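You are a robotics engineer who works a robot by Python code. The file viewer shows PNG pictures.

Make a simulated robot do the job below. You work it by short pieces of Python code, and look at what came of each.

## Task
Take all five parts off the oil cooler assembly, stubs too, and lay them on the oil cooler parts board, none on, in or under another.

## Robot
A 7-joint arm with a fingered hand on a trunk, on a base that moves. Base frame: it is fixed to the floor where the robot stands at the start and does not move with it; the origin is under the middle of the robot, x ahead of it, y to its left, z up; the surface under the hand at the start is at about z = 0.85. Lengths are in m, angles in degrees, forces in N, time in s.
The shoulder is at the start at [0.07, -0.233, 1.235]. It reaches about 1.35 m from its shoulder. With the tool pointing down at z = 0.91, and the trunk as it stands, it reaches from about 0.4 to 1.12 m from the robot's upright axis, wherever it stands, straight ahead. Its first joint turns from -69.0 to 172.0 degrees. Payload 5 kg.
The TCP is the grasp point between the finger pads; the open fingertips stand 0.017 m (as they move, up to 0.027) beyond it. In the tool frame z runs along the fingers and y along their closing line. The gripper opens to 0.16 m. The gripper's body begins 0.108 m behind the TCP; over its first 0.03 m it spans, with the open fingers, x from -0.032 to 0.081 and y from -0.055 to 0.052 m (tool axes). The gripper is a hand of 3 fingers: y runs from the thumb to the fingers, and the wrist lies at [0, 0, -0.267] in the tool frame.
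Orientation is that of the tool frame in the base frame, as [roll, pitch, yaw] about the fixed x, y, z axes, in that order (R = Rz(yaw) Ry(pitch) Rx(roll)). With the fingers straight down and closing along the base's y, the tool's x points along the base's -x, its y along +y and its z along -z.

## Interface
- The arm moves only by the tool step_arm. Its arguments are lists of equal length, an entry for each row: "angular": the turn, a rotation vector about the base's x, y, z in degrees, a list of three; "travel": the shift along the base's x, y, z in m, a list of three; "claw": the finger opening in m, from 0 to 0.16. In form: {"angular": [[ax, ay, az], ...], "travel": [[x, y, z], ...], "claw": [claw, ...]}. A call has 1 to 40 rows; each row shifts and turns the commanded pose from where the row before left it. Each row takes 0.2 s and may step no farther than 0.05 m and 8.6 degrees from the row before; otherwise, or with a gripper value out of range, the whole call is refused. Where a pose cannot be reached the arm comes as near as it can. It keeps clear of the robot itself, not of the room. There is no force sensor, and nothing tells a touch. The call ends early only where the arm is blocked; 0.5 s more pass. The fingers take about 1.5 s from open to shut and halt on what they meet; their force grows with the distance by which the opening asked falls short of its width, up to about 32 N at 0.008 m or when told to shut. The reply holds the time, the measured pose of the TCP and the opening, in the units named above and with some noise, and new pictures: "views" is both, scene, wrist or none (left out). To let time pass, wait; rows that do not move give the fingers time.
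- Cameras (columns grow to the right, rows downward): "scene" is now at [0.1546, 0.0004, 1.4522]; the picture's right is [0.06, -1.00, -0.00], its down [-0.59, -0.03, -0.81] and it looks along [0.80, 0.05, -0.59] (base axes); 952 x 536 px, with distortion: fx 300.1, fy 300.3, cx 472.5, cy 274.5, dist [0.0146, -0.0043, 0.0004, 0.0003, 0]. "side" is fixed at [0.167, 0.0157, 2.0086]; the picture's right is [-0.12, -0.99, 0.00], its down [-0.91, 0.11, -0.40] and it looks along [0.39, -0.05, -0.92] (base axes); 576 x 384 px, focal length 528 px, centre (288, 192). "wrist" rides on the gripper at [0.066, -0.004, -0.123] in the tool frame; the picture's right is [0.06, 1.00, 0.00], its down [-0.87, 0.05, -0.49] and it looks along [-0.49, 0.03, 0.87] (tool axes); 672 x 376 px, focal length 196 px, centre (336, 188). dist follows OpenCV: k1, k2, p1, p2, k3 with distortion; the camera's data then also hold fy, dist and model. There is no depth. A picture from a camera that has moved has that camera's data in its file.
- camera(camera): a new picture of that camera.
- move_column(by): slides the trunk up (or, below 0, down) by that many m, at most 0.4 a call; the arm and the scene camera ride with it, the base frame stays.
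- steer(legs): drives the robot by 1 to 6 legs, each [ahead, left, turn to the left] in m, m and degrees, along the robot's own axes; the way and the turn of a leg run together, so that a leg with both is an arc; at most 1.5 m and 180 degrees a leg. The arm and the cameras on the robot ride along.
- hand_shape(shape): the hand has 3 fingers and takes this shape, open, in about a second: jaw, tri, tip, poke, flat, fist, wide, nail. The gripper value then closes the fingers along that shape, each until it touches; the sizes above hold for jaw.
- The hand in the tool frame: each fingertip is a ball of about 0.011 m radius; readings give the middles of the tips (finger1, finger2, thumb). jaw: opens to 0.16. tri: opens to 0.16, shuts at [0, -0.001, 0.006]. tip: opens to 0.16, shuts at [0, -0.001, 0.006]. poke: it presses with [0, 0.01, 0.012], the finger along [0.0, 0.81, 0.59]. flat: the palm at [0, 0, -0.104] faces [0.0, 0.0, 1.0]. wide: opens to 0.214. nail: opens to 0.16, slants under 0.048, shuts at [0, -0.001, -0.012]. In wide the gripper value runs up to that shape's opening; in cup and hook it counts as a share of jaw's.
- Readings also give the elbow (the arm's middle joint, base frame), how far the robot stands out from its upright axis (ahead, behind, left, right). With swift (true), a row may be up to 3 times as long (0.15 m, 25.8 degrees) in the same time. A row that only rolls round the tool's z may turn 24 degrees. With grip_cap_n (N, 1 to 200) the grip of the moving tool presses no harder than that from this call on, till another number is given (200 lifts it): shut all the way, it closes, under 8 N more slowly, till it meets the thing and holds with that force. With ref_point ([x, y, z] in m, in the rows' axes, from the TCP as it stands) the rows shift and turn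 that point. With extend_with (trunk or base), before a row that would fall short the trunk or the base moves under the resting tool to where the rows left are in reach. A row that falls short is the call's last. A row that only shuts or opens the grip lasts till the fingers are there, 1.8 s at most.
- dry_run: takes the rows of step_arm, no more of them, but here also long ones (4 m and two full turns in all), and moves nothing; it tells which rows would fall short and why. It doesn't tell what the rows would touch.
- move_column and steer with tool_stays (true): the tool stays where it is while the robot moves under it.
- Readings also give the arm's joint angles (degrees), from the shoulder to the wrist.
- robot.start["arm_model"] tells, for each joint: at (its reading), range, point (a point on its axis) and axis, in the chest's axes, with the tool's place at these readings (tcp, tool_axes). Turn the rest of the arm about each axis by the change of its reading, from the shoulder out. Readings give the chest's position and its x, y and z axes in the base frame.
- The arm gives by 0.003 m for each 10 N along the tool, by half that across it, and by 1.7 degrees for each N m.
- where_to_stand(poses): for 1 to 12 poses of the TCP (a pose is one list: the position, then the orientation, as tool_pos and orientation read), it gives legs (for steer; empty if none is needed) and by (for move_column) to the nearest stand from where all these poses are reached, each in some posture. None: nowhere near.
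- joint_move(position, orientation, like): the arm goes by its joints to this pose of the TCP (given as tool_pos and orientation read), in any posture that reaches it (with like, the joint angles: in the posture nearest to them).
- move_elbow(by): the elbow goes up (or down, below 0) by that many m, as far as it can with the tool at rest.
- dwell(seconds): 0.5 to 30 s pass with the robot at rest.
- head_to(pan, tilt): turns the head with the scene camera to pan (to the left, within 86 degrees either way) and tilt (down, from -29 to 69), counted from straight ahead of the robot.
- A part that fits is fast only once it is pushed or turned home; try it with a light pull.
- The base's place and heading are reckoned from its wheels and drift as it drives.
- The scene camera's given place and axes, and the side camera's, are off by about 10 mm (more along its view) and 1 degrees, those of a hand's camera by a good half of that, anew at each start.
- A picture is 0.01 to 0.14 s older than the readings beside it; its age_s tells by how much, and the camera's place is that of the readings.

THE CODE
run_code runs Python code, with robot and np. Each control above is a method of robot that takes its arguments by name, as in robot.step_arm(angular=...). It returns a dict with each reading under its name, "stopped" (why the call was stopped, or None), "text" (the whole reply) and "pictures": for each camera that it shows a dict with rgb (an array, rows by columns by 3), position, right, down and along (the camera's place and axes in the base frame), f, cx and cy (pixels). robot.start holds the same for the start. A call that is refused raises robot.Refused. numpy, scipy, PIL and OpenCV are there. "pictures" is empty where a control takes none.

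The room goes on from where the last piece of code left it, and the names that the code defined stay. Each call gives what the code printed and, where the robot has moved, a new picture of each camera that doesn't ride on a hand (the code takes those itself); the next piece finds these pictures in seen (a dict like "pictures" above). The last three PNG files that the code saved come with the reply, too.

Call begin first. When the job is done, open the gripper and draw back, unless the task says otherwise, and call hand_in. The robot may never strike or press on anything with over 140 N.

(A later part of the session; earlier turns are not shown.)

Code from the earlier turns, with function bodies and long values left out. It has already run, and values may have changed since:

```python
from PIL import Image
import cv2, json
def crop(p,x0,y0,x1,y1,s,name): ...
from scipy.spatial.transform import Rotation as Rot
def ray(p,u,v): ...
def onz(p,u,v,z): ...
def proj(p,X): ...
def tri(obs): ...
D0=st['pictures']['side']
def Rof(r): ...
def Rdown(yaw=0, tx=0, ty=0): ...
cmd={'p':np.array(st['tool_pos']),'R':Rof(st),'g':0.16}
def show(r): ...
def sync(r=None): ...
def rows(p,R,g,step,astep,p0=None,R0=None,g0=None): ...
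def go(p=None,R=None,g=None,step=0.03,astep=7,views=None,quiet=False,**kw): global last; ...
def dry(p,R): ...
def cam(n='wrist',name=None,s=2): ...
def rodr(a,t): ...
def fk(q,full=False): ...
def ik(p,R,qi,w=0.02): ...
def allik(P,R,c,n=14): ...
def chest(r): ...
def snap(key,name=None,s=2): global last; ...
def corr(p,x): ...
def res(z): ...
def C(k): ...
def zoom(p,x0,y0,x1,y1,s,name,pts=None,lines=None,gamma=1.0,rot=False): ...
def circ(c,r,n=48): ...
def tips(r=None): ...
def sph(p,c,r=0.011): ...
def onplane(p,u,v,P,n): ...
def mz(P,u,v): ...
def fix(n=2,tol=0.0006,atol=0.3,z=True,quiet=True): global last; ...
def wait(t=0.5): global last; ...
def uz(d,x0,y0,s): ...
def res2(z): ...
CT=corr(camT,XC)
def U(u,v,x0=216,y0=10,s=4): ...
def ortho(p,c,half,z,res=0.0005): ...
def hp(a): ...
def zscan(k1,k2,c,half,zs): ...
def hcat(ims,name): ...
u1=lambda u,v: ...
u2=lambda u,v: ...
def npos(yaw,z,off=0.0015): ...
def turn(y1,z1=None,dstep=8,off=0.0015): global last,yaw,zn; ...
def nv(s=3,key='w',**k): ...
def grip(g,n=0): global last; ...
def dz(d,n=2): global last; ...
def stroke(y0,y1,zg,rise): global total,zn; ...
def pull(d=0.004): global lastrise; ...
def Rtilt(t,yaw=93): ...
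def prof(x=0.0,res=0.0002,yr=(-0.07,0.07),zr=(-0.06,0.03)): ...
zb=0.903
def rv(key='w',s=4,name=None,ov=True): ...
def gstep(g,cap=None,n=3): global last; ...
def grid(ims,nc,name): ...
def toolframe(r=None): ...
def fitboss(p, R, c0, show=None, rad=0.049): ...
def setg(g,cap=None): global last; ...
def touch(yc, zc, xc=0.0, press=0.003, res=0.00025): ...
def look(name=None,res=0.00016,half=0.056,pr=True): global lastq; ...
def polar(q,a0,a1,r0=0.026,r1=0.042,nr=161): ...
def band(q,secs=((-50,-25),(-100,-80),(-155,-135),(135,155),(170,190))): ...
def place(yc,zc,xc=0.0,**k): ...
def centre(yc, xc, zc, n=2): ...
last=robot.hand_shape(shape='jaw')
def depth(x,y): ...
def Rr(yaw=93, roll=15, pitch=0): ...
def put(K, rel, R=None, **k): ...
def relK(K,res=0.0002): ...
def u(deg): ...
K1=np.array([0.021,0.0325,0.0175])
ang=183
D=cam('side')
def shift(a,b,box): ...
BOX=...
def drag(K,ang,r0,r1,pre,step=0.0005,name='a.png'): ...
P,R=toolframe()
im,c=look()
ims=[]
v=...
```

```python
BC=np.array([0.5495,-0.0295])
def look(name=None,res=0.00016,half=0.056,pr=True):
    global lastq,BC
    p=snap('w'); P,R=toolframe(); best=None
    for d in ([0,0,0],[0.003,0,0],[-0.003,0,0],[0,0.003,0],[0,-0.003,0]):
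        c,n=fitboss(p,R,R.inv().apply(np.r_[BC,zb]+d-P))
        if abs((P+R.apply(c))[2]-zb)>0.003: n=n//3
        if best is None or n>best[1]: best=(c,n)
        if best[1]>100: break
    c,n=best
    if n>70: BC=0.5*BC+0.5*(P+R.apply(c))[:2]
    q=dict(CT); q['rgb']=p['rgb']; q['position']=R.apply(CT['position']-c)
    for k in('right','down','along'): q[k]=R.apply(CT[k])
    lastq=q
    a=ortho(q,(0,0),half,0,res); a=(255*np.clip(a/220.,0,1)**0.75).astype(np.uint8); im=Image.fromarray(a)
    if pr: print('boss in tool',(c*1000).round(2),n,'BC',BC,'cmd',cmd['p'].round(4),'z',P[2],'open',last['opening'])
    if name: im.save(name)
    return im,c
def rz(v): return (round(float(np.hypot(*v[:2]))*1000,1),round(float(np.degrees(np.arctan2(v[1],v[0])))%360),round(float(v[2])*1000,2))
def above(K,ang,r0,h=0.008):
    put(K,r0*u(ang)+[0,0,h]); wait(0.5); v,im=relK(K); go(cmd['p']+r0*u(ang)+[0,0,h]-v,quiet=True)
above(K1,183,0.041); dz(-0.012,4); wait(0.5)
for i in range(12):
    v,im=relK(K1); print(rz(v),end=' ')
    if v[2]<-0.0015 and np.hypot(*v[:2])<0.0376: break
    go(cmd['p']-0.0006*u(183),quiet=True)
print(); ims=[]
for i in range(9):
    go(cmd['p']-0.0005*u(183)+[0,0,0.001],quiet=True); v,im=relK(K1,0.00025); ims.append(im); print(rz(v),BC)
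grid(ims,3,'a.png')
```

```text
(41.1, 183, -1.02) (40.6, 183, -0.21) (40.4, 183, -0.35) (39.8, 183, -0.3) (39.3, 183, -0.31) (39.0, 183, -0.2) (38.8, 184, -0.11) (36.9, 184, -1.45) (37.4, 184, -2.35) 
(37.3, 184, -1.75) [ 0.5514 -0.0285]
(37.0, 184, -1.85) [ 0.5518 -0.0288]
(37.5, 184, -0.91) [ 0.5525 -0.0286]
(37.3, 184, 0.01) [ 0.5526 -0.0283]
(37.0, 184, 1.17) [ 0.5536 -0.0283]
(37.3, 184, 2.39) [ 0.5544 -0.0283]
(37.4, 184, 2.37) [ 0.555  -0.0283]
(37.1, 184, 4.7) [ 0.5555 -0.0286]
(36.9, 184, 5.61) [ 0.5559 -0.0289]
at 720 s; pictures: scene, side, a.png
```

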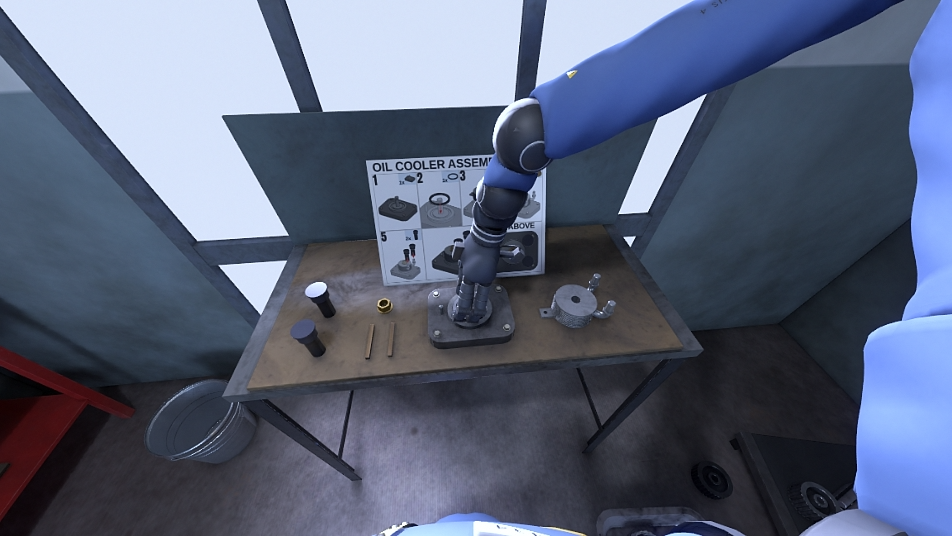

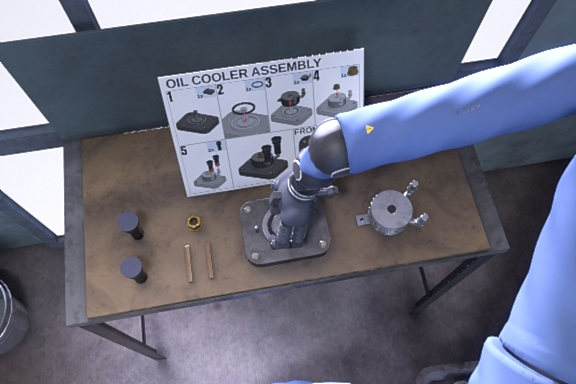

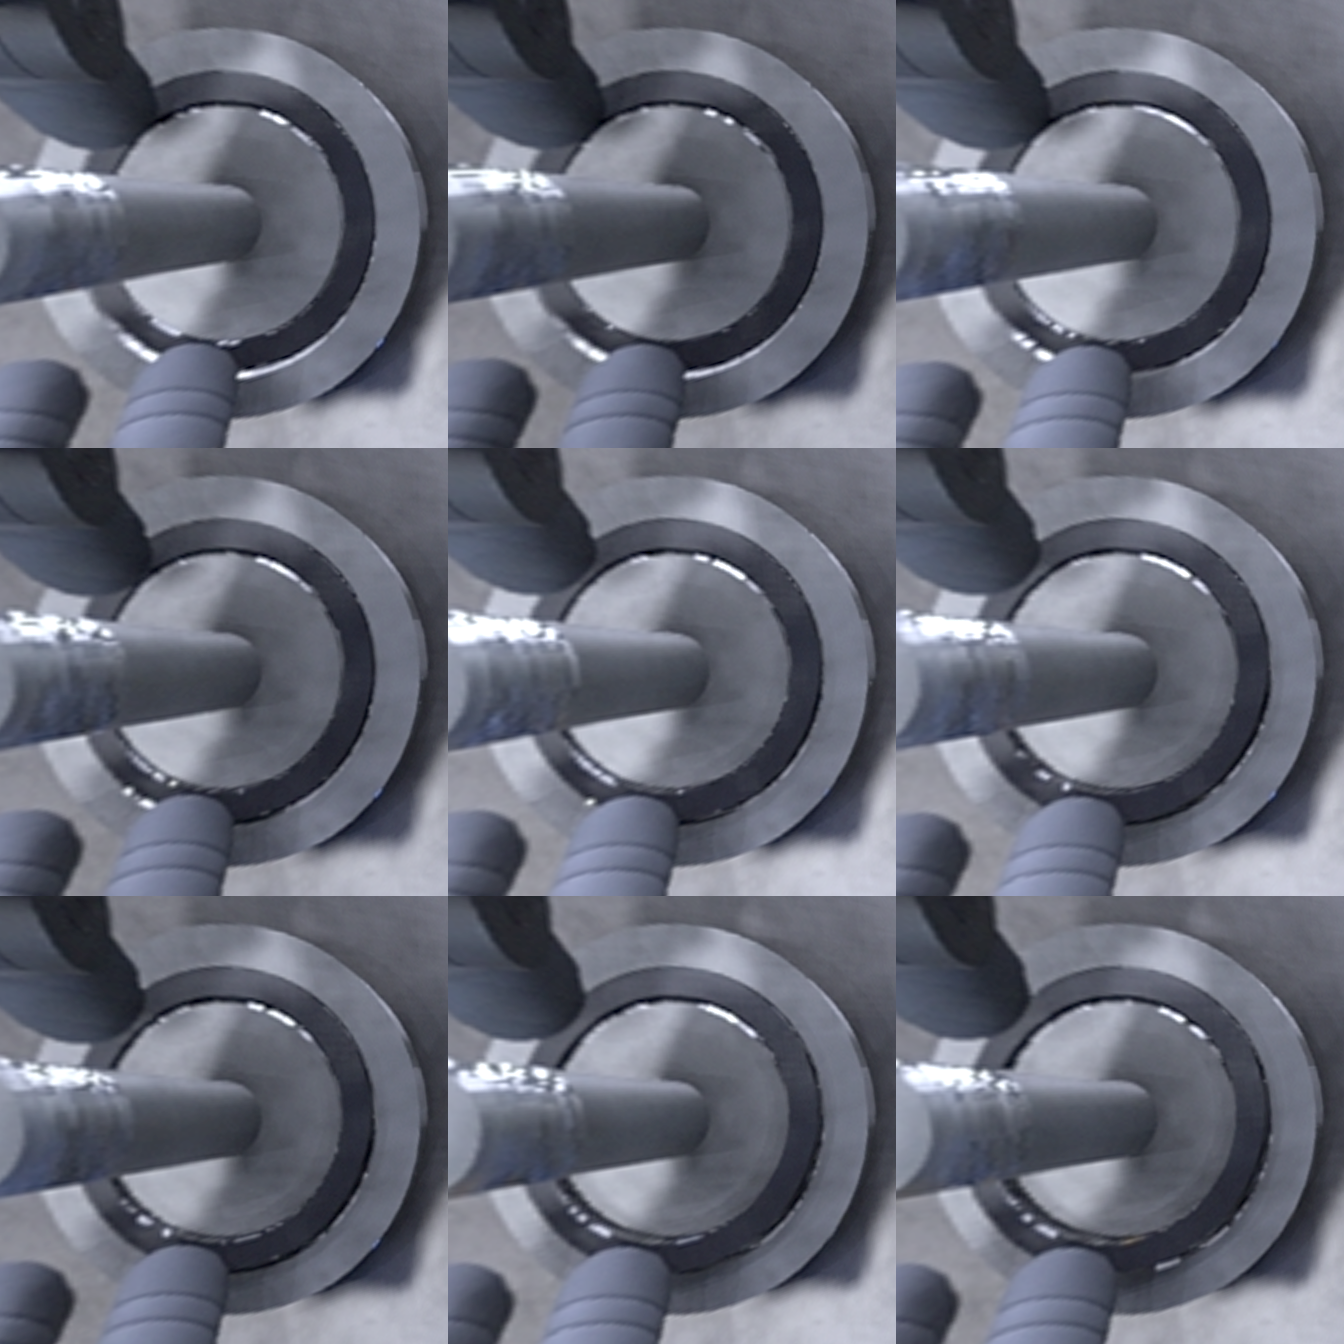

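```python
Kt=np.array([0.006,-0.0395,0.0162])
def Rseal(theta,yaw,prel):
    return Rot.from_rotvec(np.radians(theta)*u(94))*Rr(yaw,15,prel)
print(Rot.from_rotvec(np.radians(18)*u(94)).apply(u(184)))
def contact(theta): 
    t=np.radians(theta); return (0.074*np.cos(t)-0.037)*u(184)+[0,0,-0.0022+0.074*np.sin(t)]
for yaw_ in (106,108):
    R1=Rseal(18,yaw_,-4); print(yaw_,'thumb',rz(contact(18)+R1.apply(Kt-K1)),'finger2',rz(contact(18)+R1.apply([-0.03,0,0])))
R1=Rseal(18,106,-3)
p1=np.r_[BC,zb]+contact(18)-R1.apply(K1); dry(p1,R1)
v,im=relK(K1); print(rz(v)); zoom(C('w'),200,60,480,290,4,'a.png',gamma=0.7)
```

```text
[-0.9487 -0.0663  0.309 ]
106 thumb (42.4, 47, -0.14) finger2 (46.1, 146, 29.73)
108 thumb (43.3, 50, 0.18) finger2 (46.7, 147, 30.04)
every row is in reach
fingertips at the last pose, as now bent (base frame): [[0.527, -0.029, 0.937], [0.522, -0.001, 0.947], [0.585, 0.002, 0.92]]
(38.2, 184, 5.55)
at 724 s; pictures: scene, side, a.png
```

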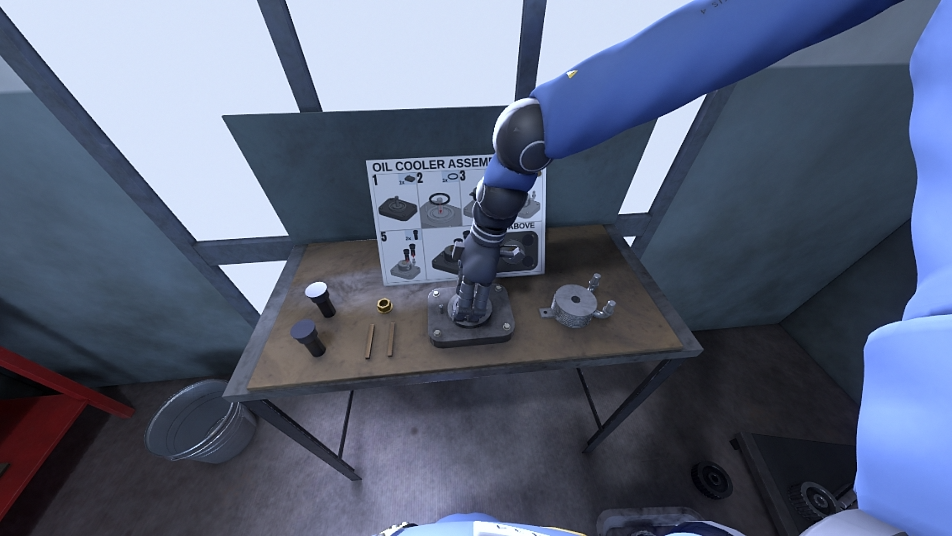

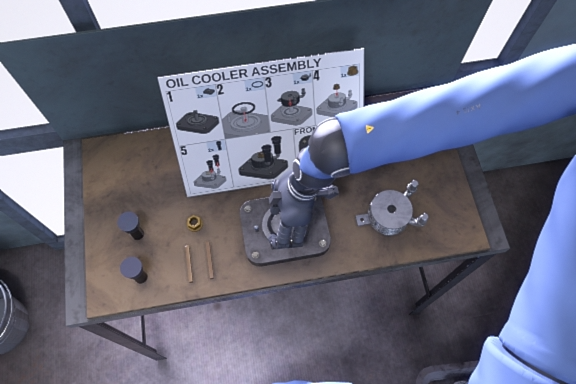

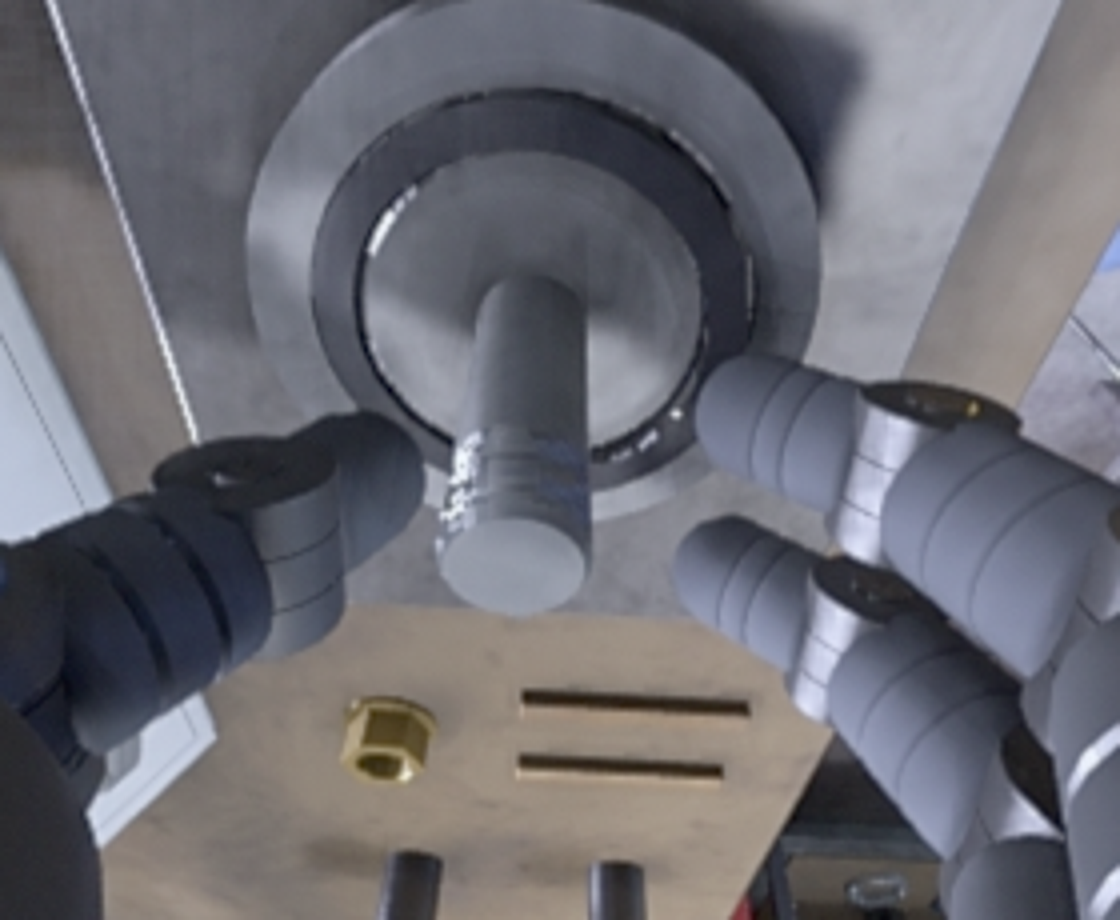

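```python
def path(poses,g=None):
    global last
    A=[];T=[];p0=cmd['p'];R0=cmd['R']
    for p,R in poses:
        A.append([float(x) for x in (R*R0.inv()).as_rotvec(degrees=True)]);T.append([float(x) for x in p-p0]);p0=p;R0=R
    if g is not None: cmd['g']=g
    last=robot.step_arm(angular=A,travel=T,claw=[float(cmd['g'])]*len(A)); cmd['p']=p0;cmd['R']=R0
    if last['stopped']: print('STOPPED',last['text']); sync()
Kc=cmd['p']+cmd['R'].apply(K1); base0=Kc-contact(6.0)
poses=[(cmd['p']+0.0012*u(4),cmd['R'])]; N=20
for i in range(1,N+1):
    s=i/N; th=6+12*s; R=Rseal(th,93+13*s,6-8*s)
    poses.append((base0+contact(th)+(0.0012+0.004*s)*u(4)-R.apply(K1),R))
path(poses); show(last)
v,im=relK(K1); print(rz(v),BC); v,im=relK(Kt); print('thumb',rz(v)); zoom(C('w'),200,60,480,290,4,'a.png',gamma=0.7)
zoom(cam('scene'),420,240,540,350,8,'b.png',gamma=0.7)
```

```text
t 729.4 pos [0.5612, -0.0053, 0.9348] ori [159.6, 17.7, -79.5] open 0.0457 J [118.3, 25.3, -124.4, 117.2, -45.5, 36.5, -9.8] stop None
(30.2, 183, 20.1) [ 0.5578 -0.0287]
thumb (45.7, 44, 1.91)
at 729 s; pictures: scene, side, a.png, b.png
```

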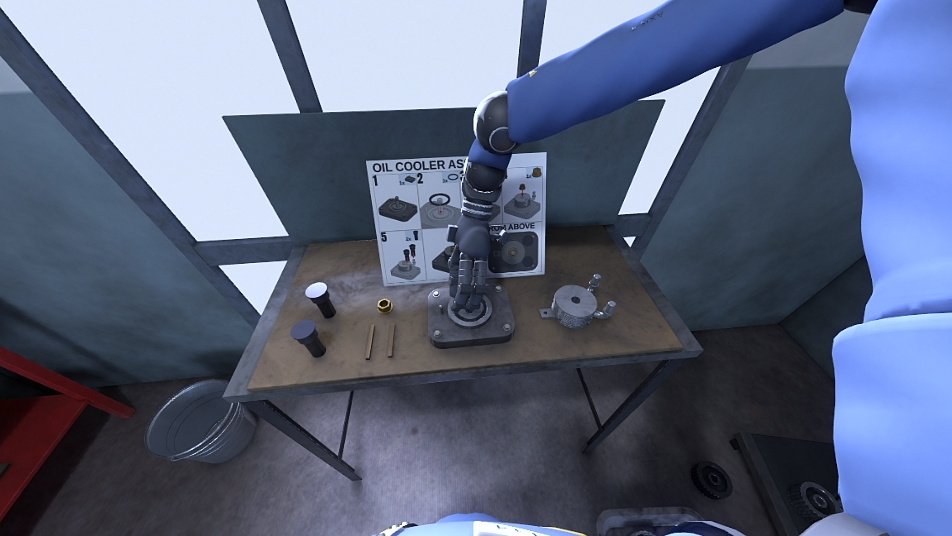

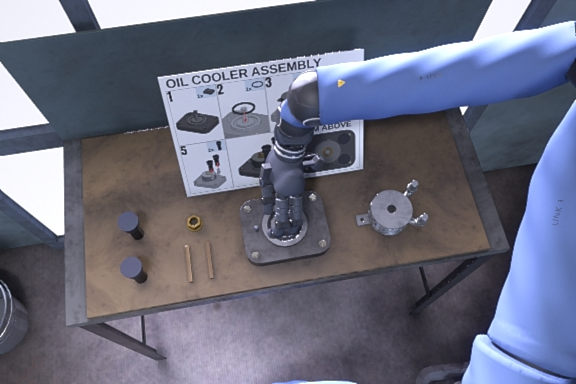

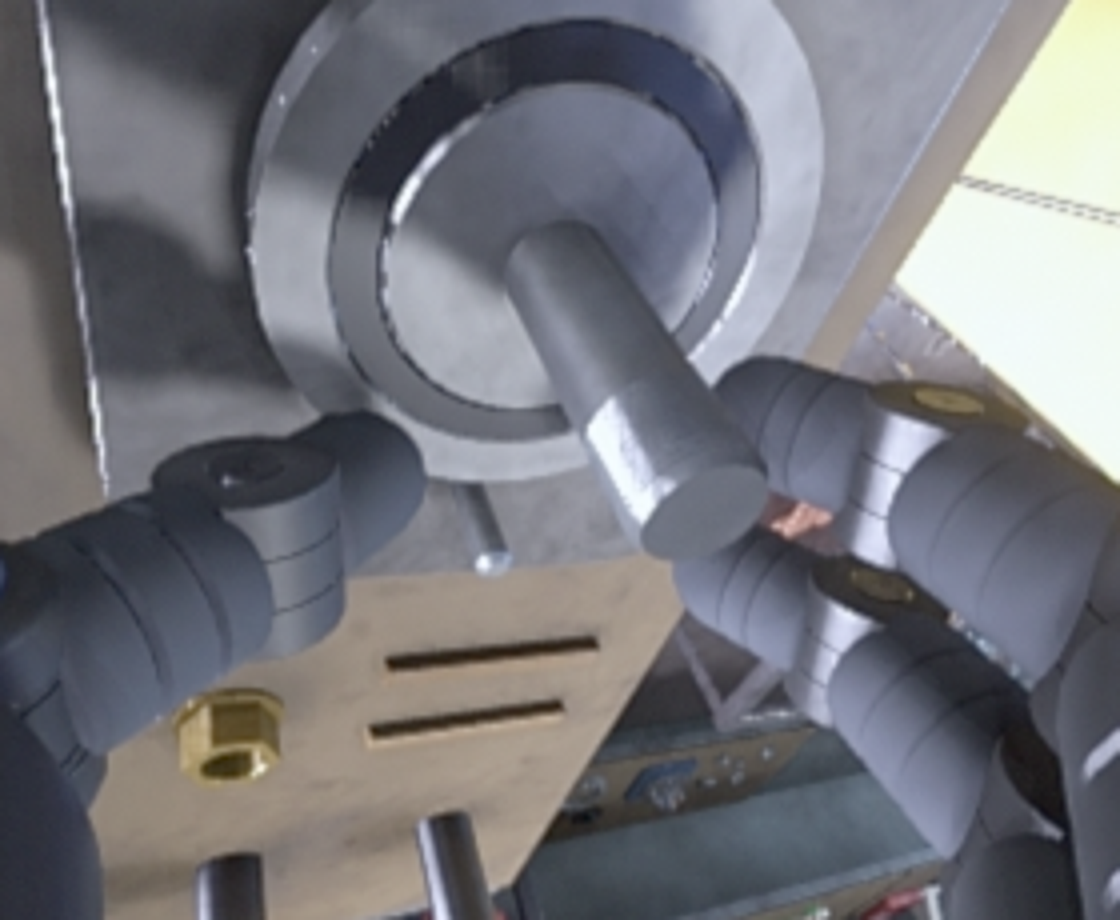

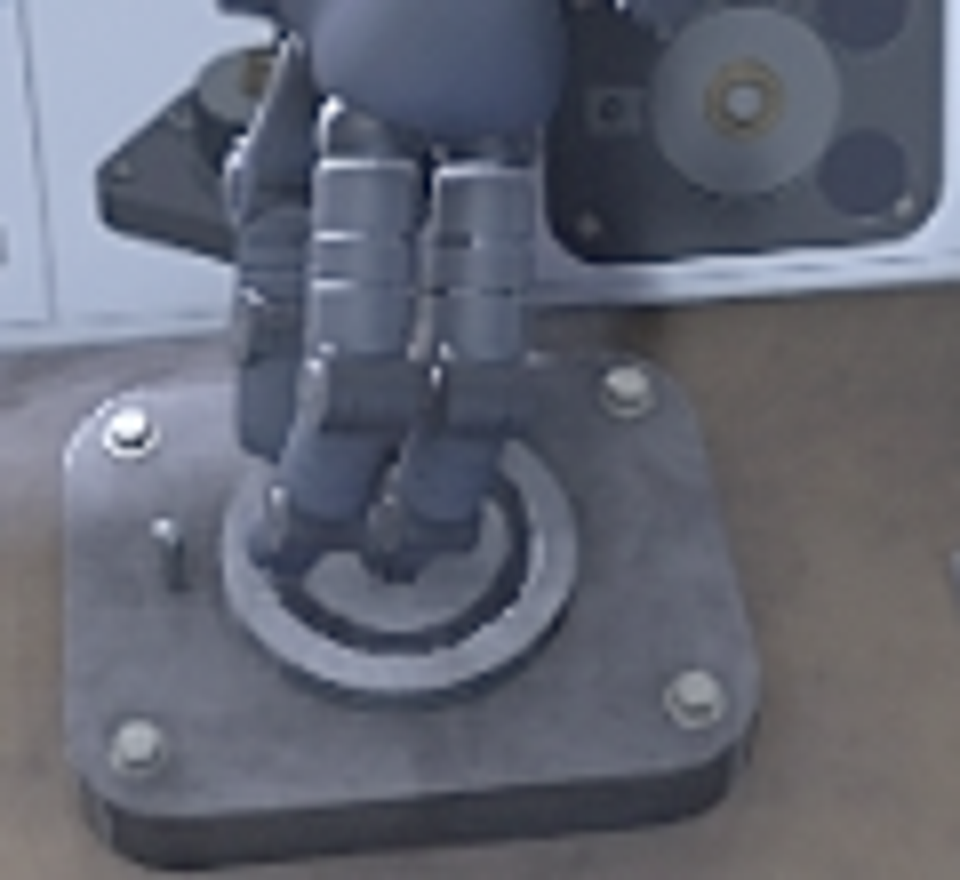

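```python
go(cmd['p']+[-0.004,0,0.015],quiet=True)
above(K1,183,0.04,0.035)
go(np.r_[BC,zb]+0.041*u(3)+[0,0,0.02]-Rr(93,15,-9).apply(Kt),Rr(93,15,-9),quiet=True)
above(Kt,3,0.042); dz(-0.012,4); wait(0.5); ims=[]
for i in range(18):
    v,im=relK(Kt,0.0003); ims.append(im); print(rz(v),BC)
    go(cmd['p']-0.0006*u(3),quiet=True)
grid(ims[::3],3,'a.png')
```

```text
(43.4, 3, 0.16) [ 0.5586 -0.0286]
(43.3, 3, 0.62) [ 0.5586 -0.0287]
(41.9, 4, 0.62) [ 0.5587 -0.0281]
(42.1, 3, 1.02) [ 0.5588 -0.0279]
(41.4, 3, 0.99) [ 0.5589 -0.0283]
(41.3, 3, 1.02) [ 0.5589 -0.0286]
(40.7, 3, 1.09) [ 0.5586 -0.0287]
(40.1, 4, 0.98) [ 0.5585 -0.0282]
(40.3, 4, 1.15) [ 0.5585 -0.028 ]
(37.9, 4, -1.63) [ 0.559  -0.0282]
(37.9, 4, -1.64) [ 0.5592 -0.0283]
(37.9, 4, -1.57) [ 0.5592 -0.0284]
(37.2, 4, -1.4) [ 0.5592 -0.0286]
(36.7, 4, -1.66) [ 0.5591 -0.0285]
(36.7, 4, -1.75) [ 0.559  -0.0284]
(36.1, 4, -1.28) [ 0.5588 -0.0284]
(36.7, 4, -1.47) [ 0.5591 -0.0286]
(37.0, 4, -1.7) [ 0.5592 -0.0288]
at 745 s; pictures: scene, side, a.png
```

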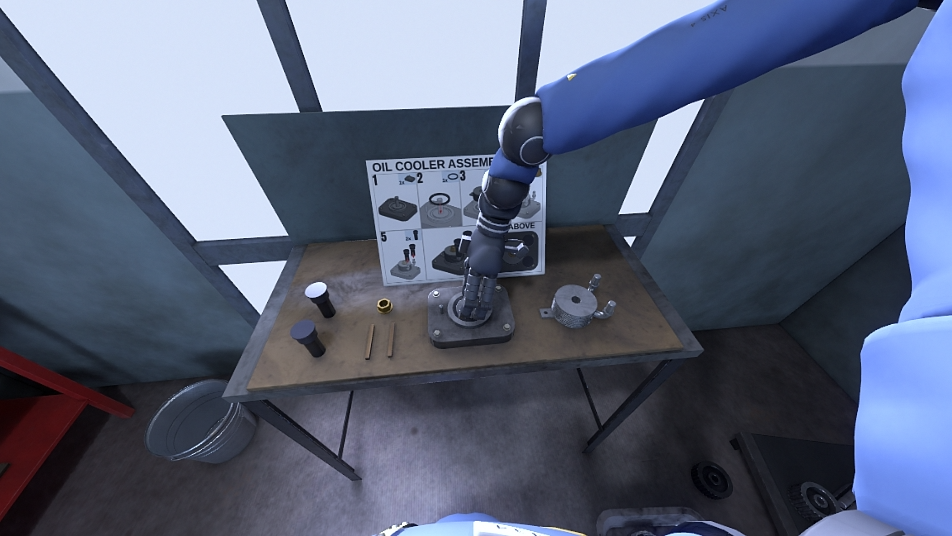

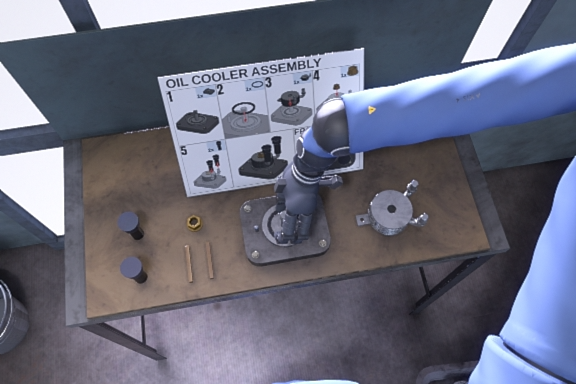

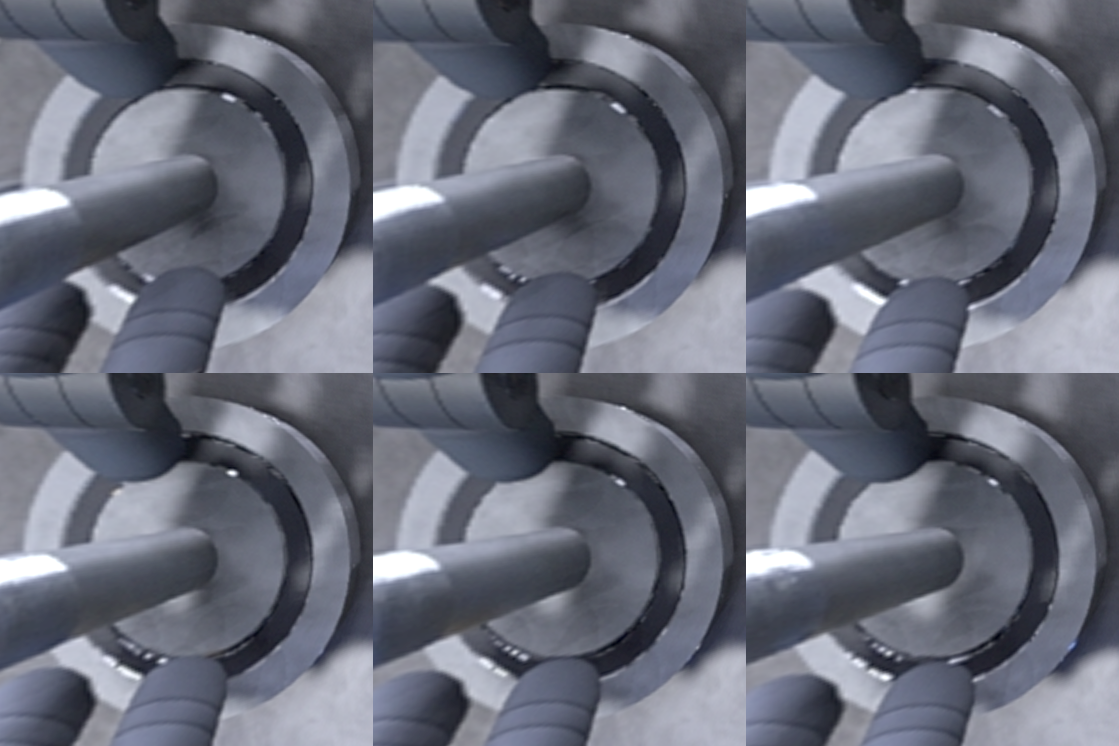

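```python
go(cmd['p']+0.003*u(3),quiet=True); dz(0.018,4); setg(0.056); print(last['opening'],last['fingertips'])
def corners(g):
    e=(g-0.045)/2
    return np.array([0.021,0.0325+e*1.25,0.0173+dk[0]]),np.array([0.006,-0.0400-e*1.1,0.0172+dk[1]])
dk=[0,0]; ROLL=25
def Rtwo(pitch,g,ang=183):
    a,b=corners(g); R=Rr(93,ROLL,pitch); d=R.apply(a-b); return Rot.from_euler('z',ang-np.degrees(np.arctan2(d[1],d[0])),degrees=True)*R
def both(g,res=0.00025):
    a,b=corners(g); im,c=look(res=res,pr=False); R=Rof(last); return R.apply(a-c),R.apply(b-c),im
def hover(g,pitch,h=0.010,sh=0.0):
    a,b=corners(g); M=(a+b)/2; tgt=np.array([0,0,h])+sh*u(183); put(M,tgt,Rtwo(pitch,g))
    for i in range(2):
        wait(0.5); va,vb,im=both(g); e=tgt-(va+vb)/2
        if np.linalg.norm(e[:2])<0.0004: break
        go(cmd['p']+e,quiet=True)
    return im
ims=[]
for pitch in (-1.5,-8.5):
    hover(0.056,pitch); dz(-0.0115,4); wait(0.5); va,vb,im=both(0.056); ims.append(im); print(pitch,'finger',rz(va),'thumb',rz(vb),last['orientation']); dz(0.012,3)
hcat(ims,'a.png')
```

```text
0.0537 [[0.0155, 0.0376, 0.006], [-0.0152, 0.0391, 0.0066], [-0.0004, -0.0369, 0.005]]
-1.5 finger (43.6, 183, -0.38) thumb (43.1, 2, 2.46) [177.4, 24.7, -97.4]
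-8.5 finger (42.5, 183, 4.9) thumb (44.0, 2, -0.72) [171.1, 24.8, -99.9]
at 758 s; pictures: scene, side, a.png
```

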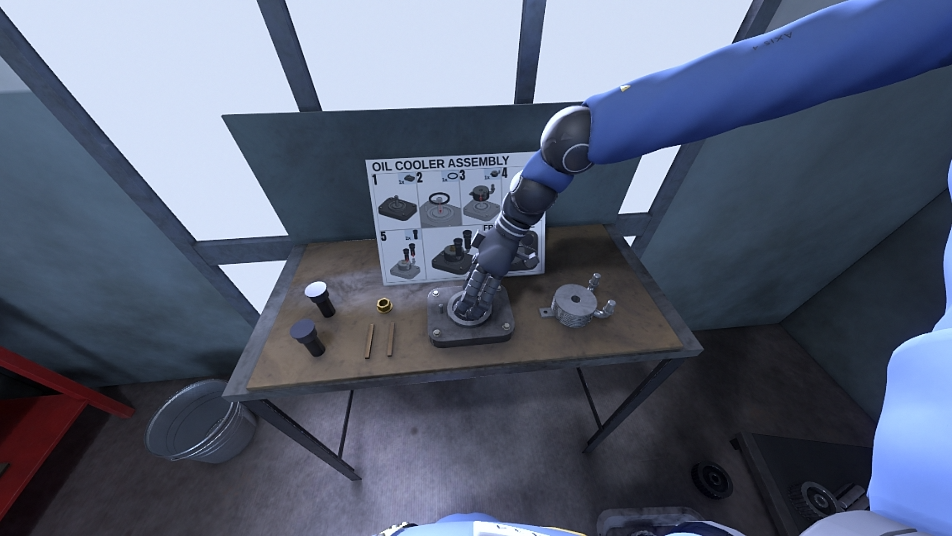

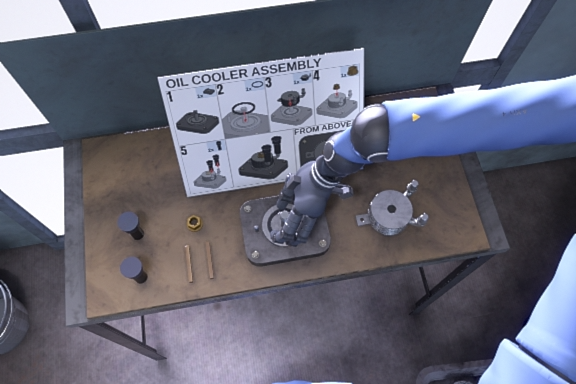

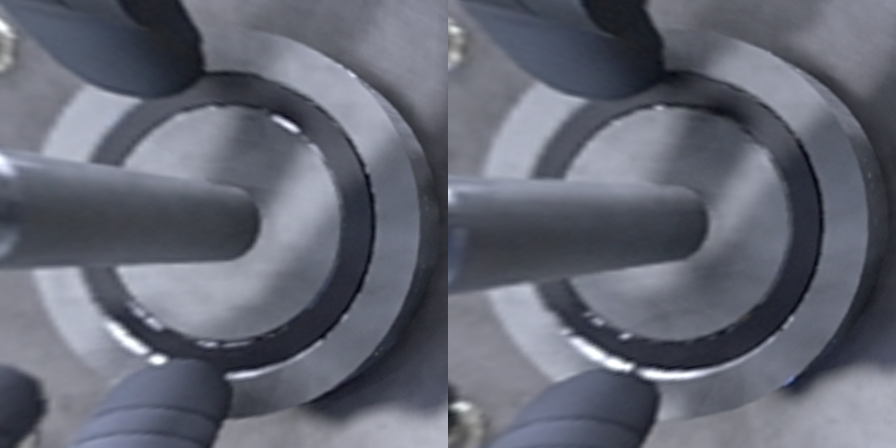

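```python
dk=[-0.0004,-0.0008]; G=0.048
setg(G); wait(0.5); print(last['opening'],last['fingertips'])
hover(G,-4.3,0.008,sh=-0.0003); dz(-0.013,5); wait(0.5); ims=[]
def rep(tag=''):
    va,vb,im=both(G); ims.append(im); print(tag,'finger',rz(va),'thumb',rz(vb),last['opening'],BC); return va,vb
rep()
for d in (0.001,-0.002,0.001):
    go(cmd['p']+d*u(183),quiet=True); rep(d)
grid(ims,2,'a.png'); print(last['fingertips'])
```

```text
0.0479 [[0.0149, 0.0353, 0.0061], [-0.0155, 0.0351, 0.0051], [0.0003, -0.0364, 0.0055]]
 finger (37.8, 184, -0.75) thumb (39.7, 2, -0.77) 0.048 [ 0.5584 -0.0289]
0.001 finger (38.2, 184, -0.25) thumb (39.3, 2, -0.41) 0.0491 [ 0.5584 -0.0287]
-0.002 finger (36.8, 185, 0.26) thumb (40.7, 2, -0.3) 0.0475 [ 0.5578 -0.0286]
0.001 finger (38.0, 184, -0.14) thumb (39.5, 2, -0.43) 0.0489 [ 0.5584 -0.0282]
[[0.0157, 0.034, 0.0061], [-0.0155, 0.0351, 0.0051], [0.0004, -0.0368, 0.0057]]
at 767 s; pictures: scene, side, a.png
```

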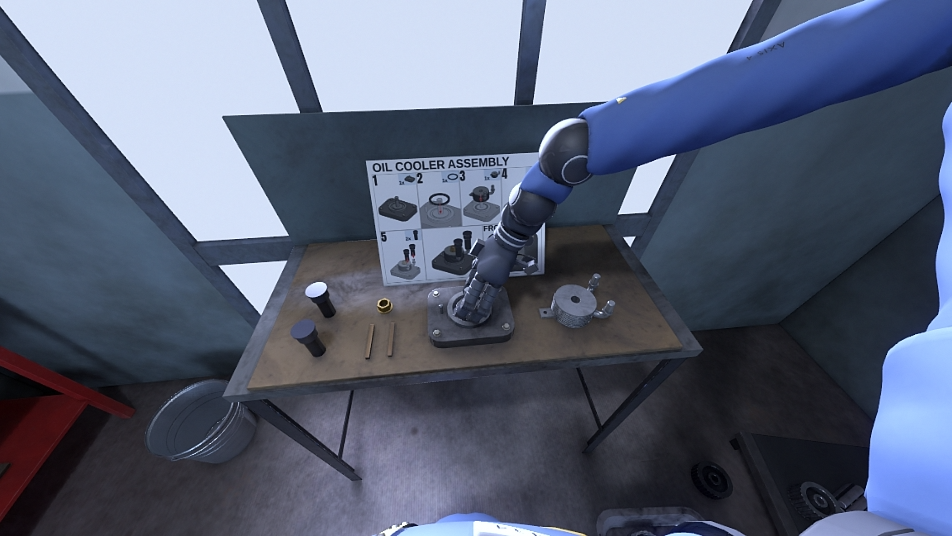

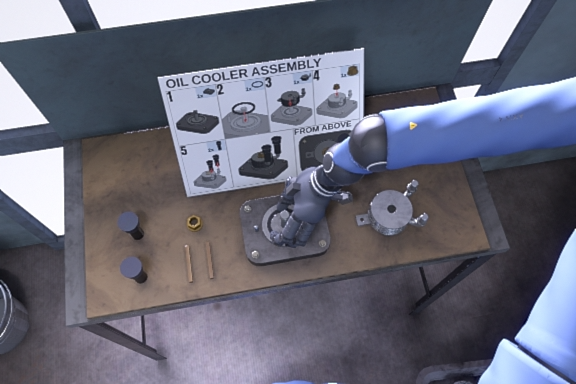

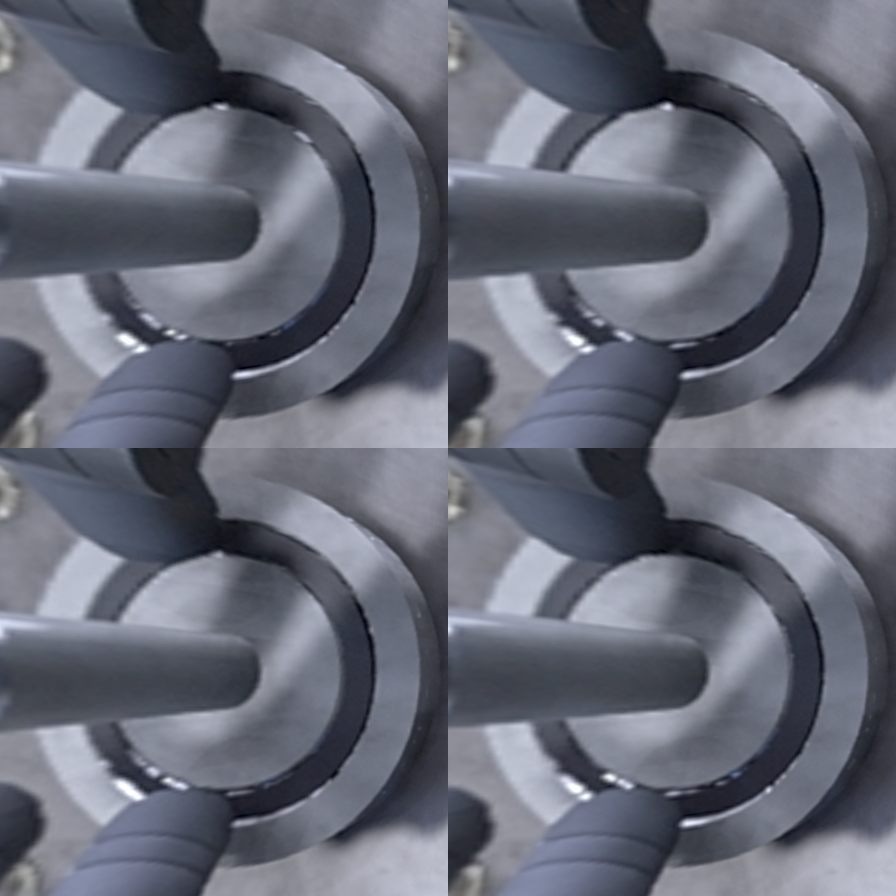

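```python
ims=[]
go(cmd['p']+0.0005*u(183),quiet=True); rep('pre')
setg(0.0,12); wait(0.5); rep('shut'); print(last['fingertips'])
wait(1.0); rep('later'); print(last['fingertips'])
hcat(ims,'a.png')
```

```text
pre finger (38.3, 185, -0.19) thumb (39.2, 1, -0.24) 0.0478 [ 0.5586 -0.028 ]
shut finger (38.7, 185, -0.49) thumb (38.9, 0, -0.45) 0.0412 [ 0.559  -0.0284]
[[0.0153, 0.0345, 0.0057], [-0.0143, 0.0198, 0.0055], [-0.0001, -0.0367, 0.0057]]
later finger (37.2, 185, -1.07) thumb (40.3, 1, -0.88) 0.0364 [ 0.5585 -0.0283]
[[0.0153, 0.0354, 0.0053], [-0.0152, 0.0031, 0.0022], [-0.0001, -0.0349, 0.0048]]
at 774 s; pictures: scene, side, a.png
```

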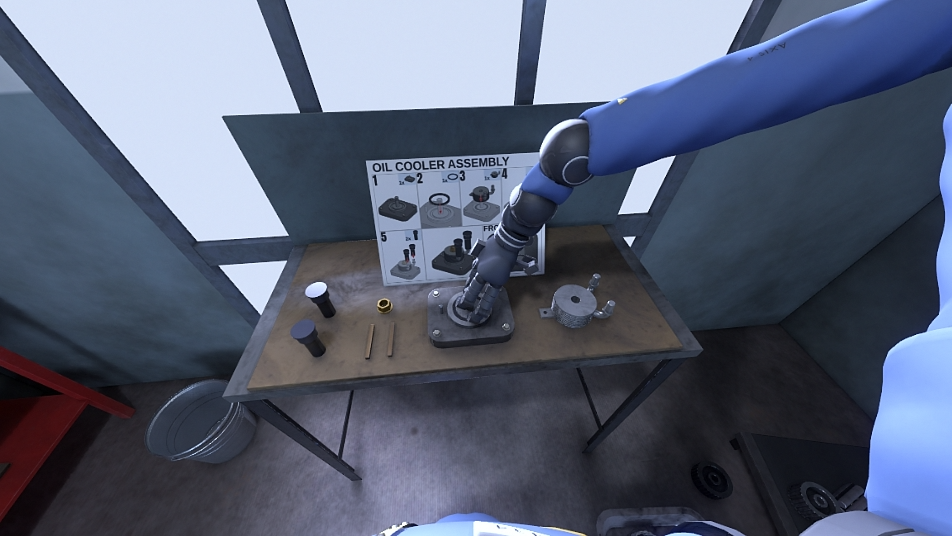

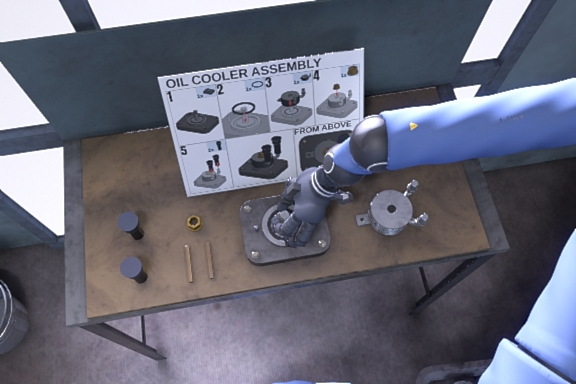

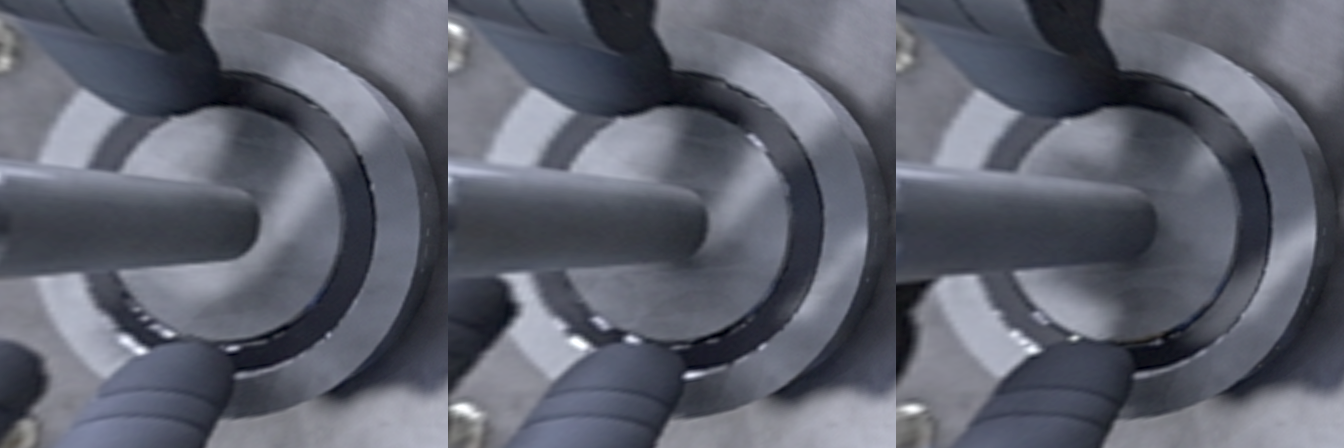

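```python
ims=[]
for d in (0.002,0.002,0.002,0.002,0.003,0.003):
    dz(d,2); rep(d); print('   ',last['fingertips'])
grid(ims,3,'a.png'); zoom(C('w'),200,40,480,270,4,'b.png',gamma=0.7)
```

```text
0.002 finger (35.3, 186, -2.08) thumb (42.3, 1, -1.28) 0.0349 [ 0.5569 -0.028 ]
    [[0.0156, 0.0308, 0.0052], [-0.0147, 0.0067, 0.0037], [0.0002, -0.0334, 0.0044]]
0.002 finger (34.3, 185, -1.53) thumb (43.2, 1, -0.59) 0.0337 [ 0.5567 -0.028 ]
    [[0.0145, 0.0315, 0.0046], [-0.0147, 0.0067, 0.0037], [-0.0003, -0.0313, 0.004]]
0.002 finger (34.0, 185, 0.16) thumb (43.6, 1, 1.25) 0.0321 [ 0.5561 -0.028 ]
    [[0.0152, 0.0304, 0.0053], [-0.0149, 0.0065, 0.0043], [-0.0003, -0.0313, 0.004]]
0.002 finger (32.3, 185, 2.29) thumb (45.3, 1, 3.83) 0.0303 [ 0.5542 -0.0284]
    [[0.0148, 0.0255, 0.0046], [-0.0146, 0.0035, 0.0031], [0.0007, -0.0301, 0.0044]]
0.003 finger (31.0, 185, 4.93) thumb (46.5, 1, 6.36) 0.0294 [ 0.5533 -0.0285]
    [[0.0148, 0.0255, 0.0046], [-0.0146, 0.0035, 0.0031], [-0.0006, -0.0285, 0.0029]]
0.003 finger (30.2, 185, 7.82) thumb (47.3, 1, 9.24) 0.0293 [ 0.5528 -0.0286]
    [[0.0148, 0.0255, 0.0046], [-0.0146, 0.0035, 0.0031], [0.0, -0.0276, 0.0027]]
at 785 s; pictures: scene, side, a.png, b.png
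```

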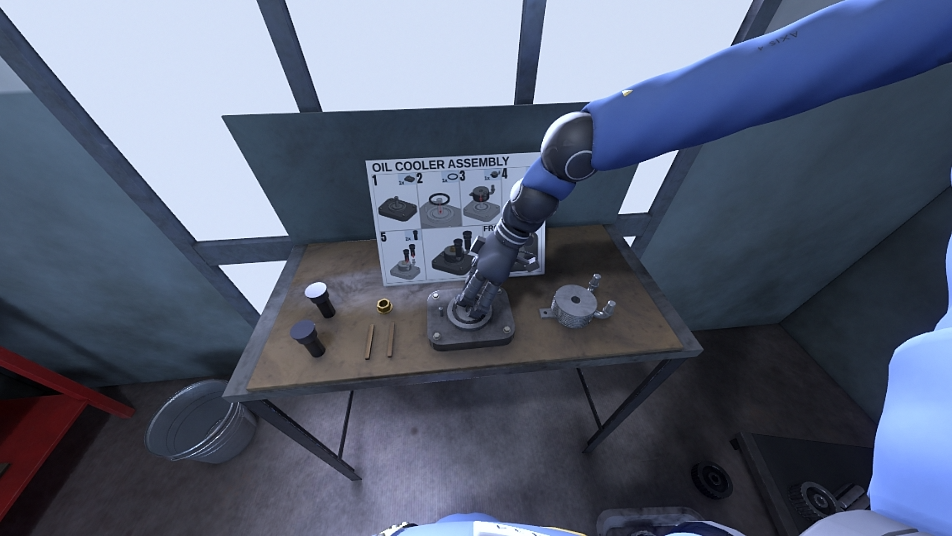

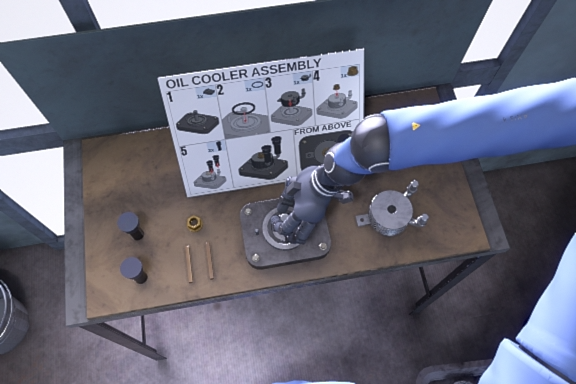

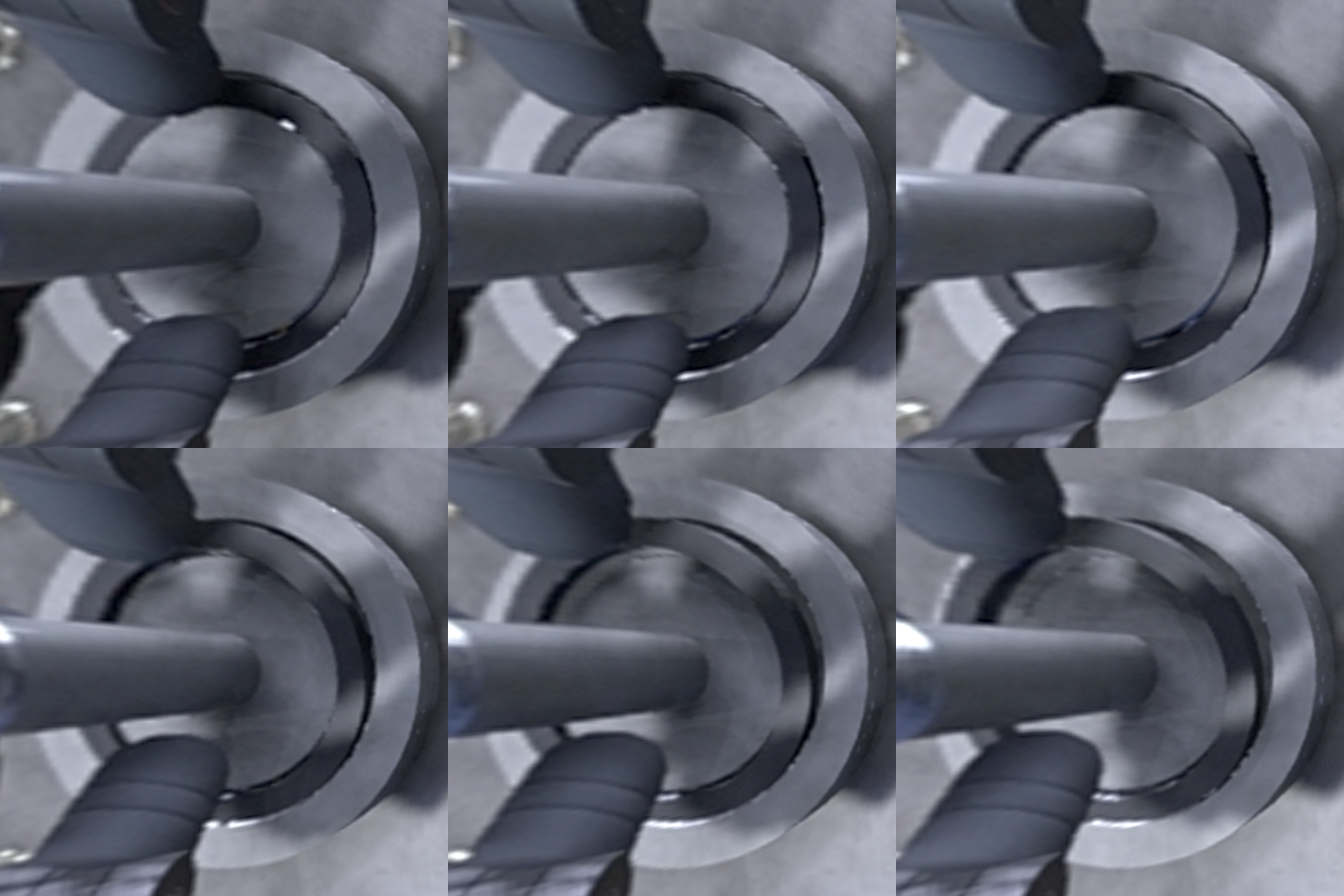

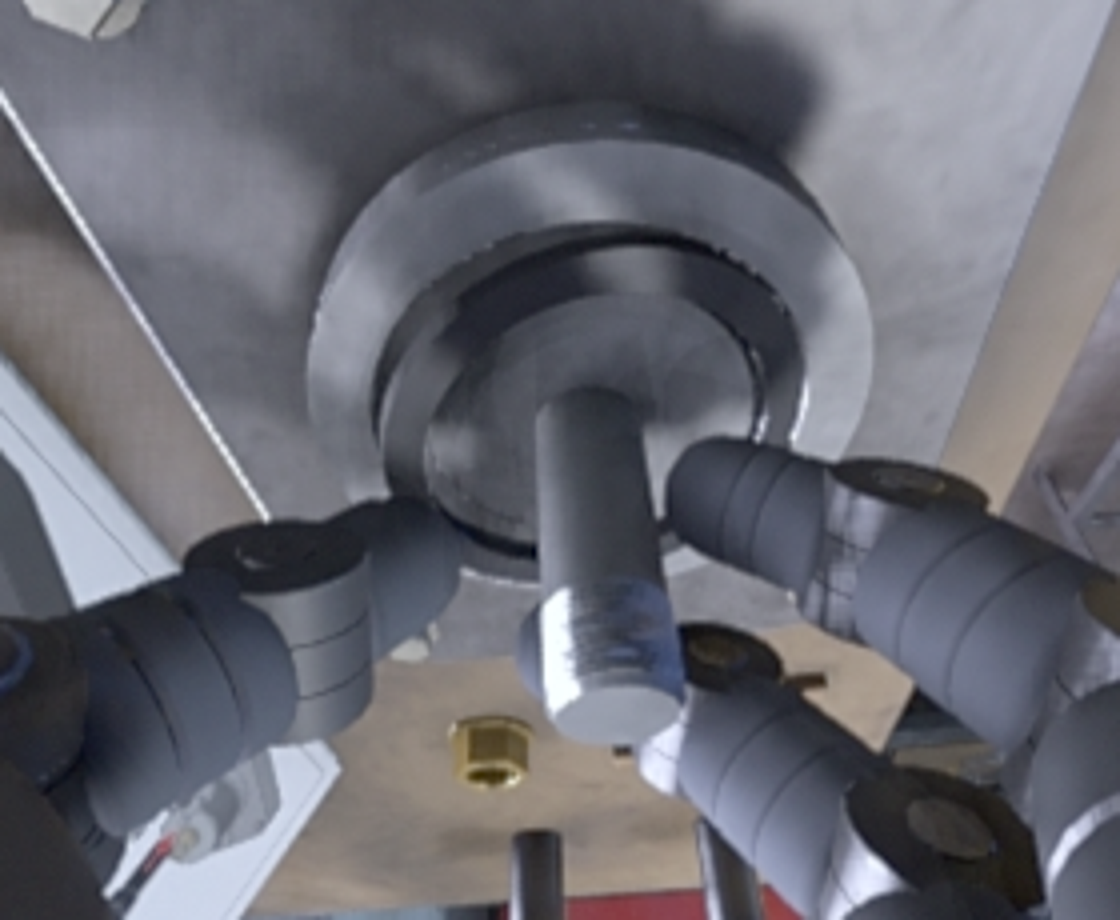

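```python
dz(-0.007,3); setg(0.056,200); dz(0.010,3); wait(0.5); look(); look()
ims=[]
for G in (0.046,0.0445):
    setg(0.056); setg(G); wait(0.5); print('G',G,last['opening'],last['fingertips'])
    hover(G,-4.3,0.008,sh=0.0); dz(-0.013,5); wait(0.5); rep()
    for d in (0.0008,-0.0016,0.0008):
        go(cmd['p']+d*u(183),quiet=True); va,vb=rep(d)
    if max(va[2],vb[2])<-0.0011: break
    dz(0.013,3)
grid(ims,4,'a.png')
```

```text
boss in tool [19.43  6.05 26.81] 110 BC [ 0.5505 -0.0296] cmd [ 0.5575 -0.0239  0.9345] z 0.9354 open 0.0556
boss in tool [19.43  6.04 26.81] 110 BC [ 0.5493 -0.03  ] cmd [ 0.5575 -0.0239  0.9345] z 0.9354 open 0.0556
G 0.046 0.0446 [[0.0152, 0.0347, 0.0066], [-0.015, 0.0327, 0.0056], [0.0004, -0.0344, 0.0054]]
 finger (38.1, 182, -0.17) thumb (37.1, 3, 0.4) 0.0457 [ 0.5489 -0.0298]
0.0008 finger (38.3, 182, -0.18) thumb (36.9, 3, 0.27) 0.0466 [ 0.5492 -0.0296]
-0.0016 finger (37.7, 182, -0.15) thumb (37.5, 3, 0.19) 0.0465 [ 0.5493 -0.0298]
0.0008 finger (37.7, 182, -0.17) thumb (37.5, 3, 0.16) 0.0469 [ 0.5494 -0.0299]
G 0.0445 0.0447 [[0.0141, 0.0328, 0.0063], [-0.0149, 0.0322, 0.0065], [-0.0007, -0.0335, 0.0051]]
 finger (37.1, 184, -0.63) thumb (36.3, 2, 0.31) 0.0455 [ 0.55   -0.0299]
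0.0008 finger (37.7, 184, -0.04) thumb (35.8, 2, 0.64) 0.0445 [ 0.5502 -0.0296]
-0.0016 finger (36.5, 184, -0.25) thumb (37.0, 2, 0.44) 0.0454 [ 0.5495 -0.0293]
0.0008 finger (37.0, 184, 0.25) thumb (36.5, 2, 0.93) 0.0434 [ 0.5494 -0.0298]
at 811 s; pictures: scene, side, a.png
```

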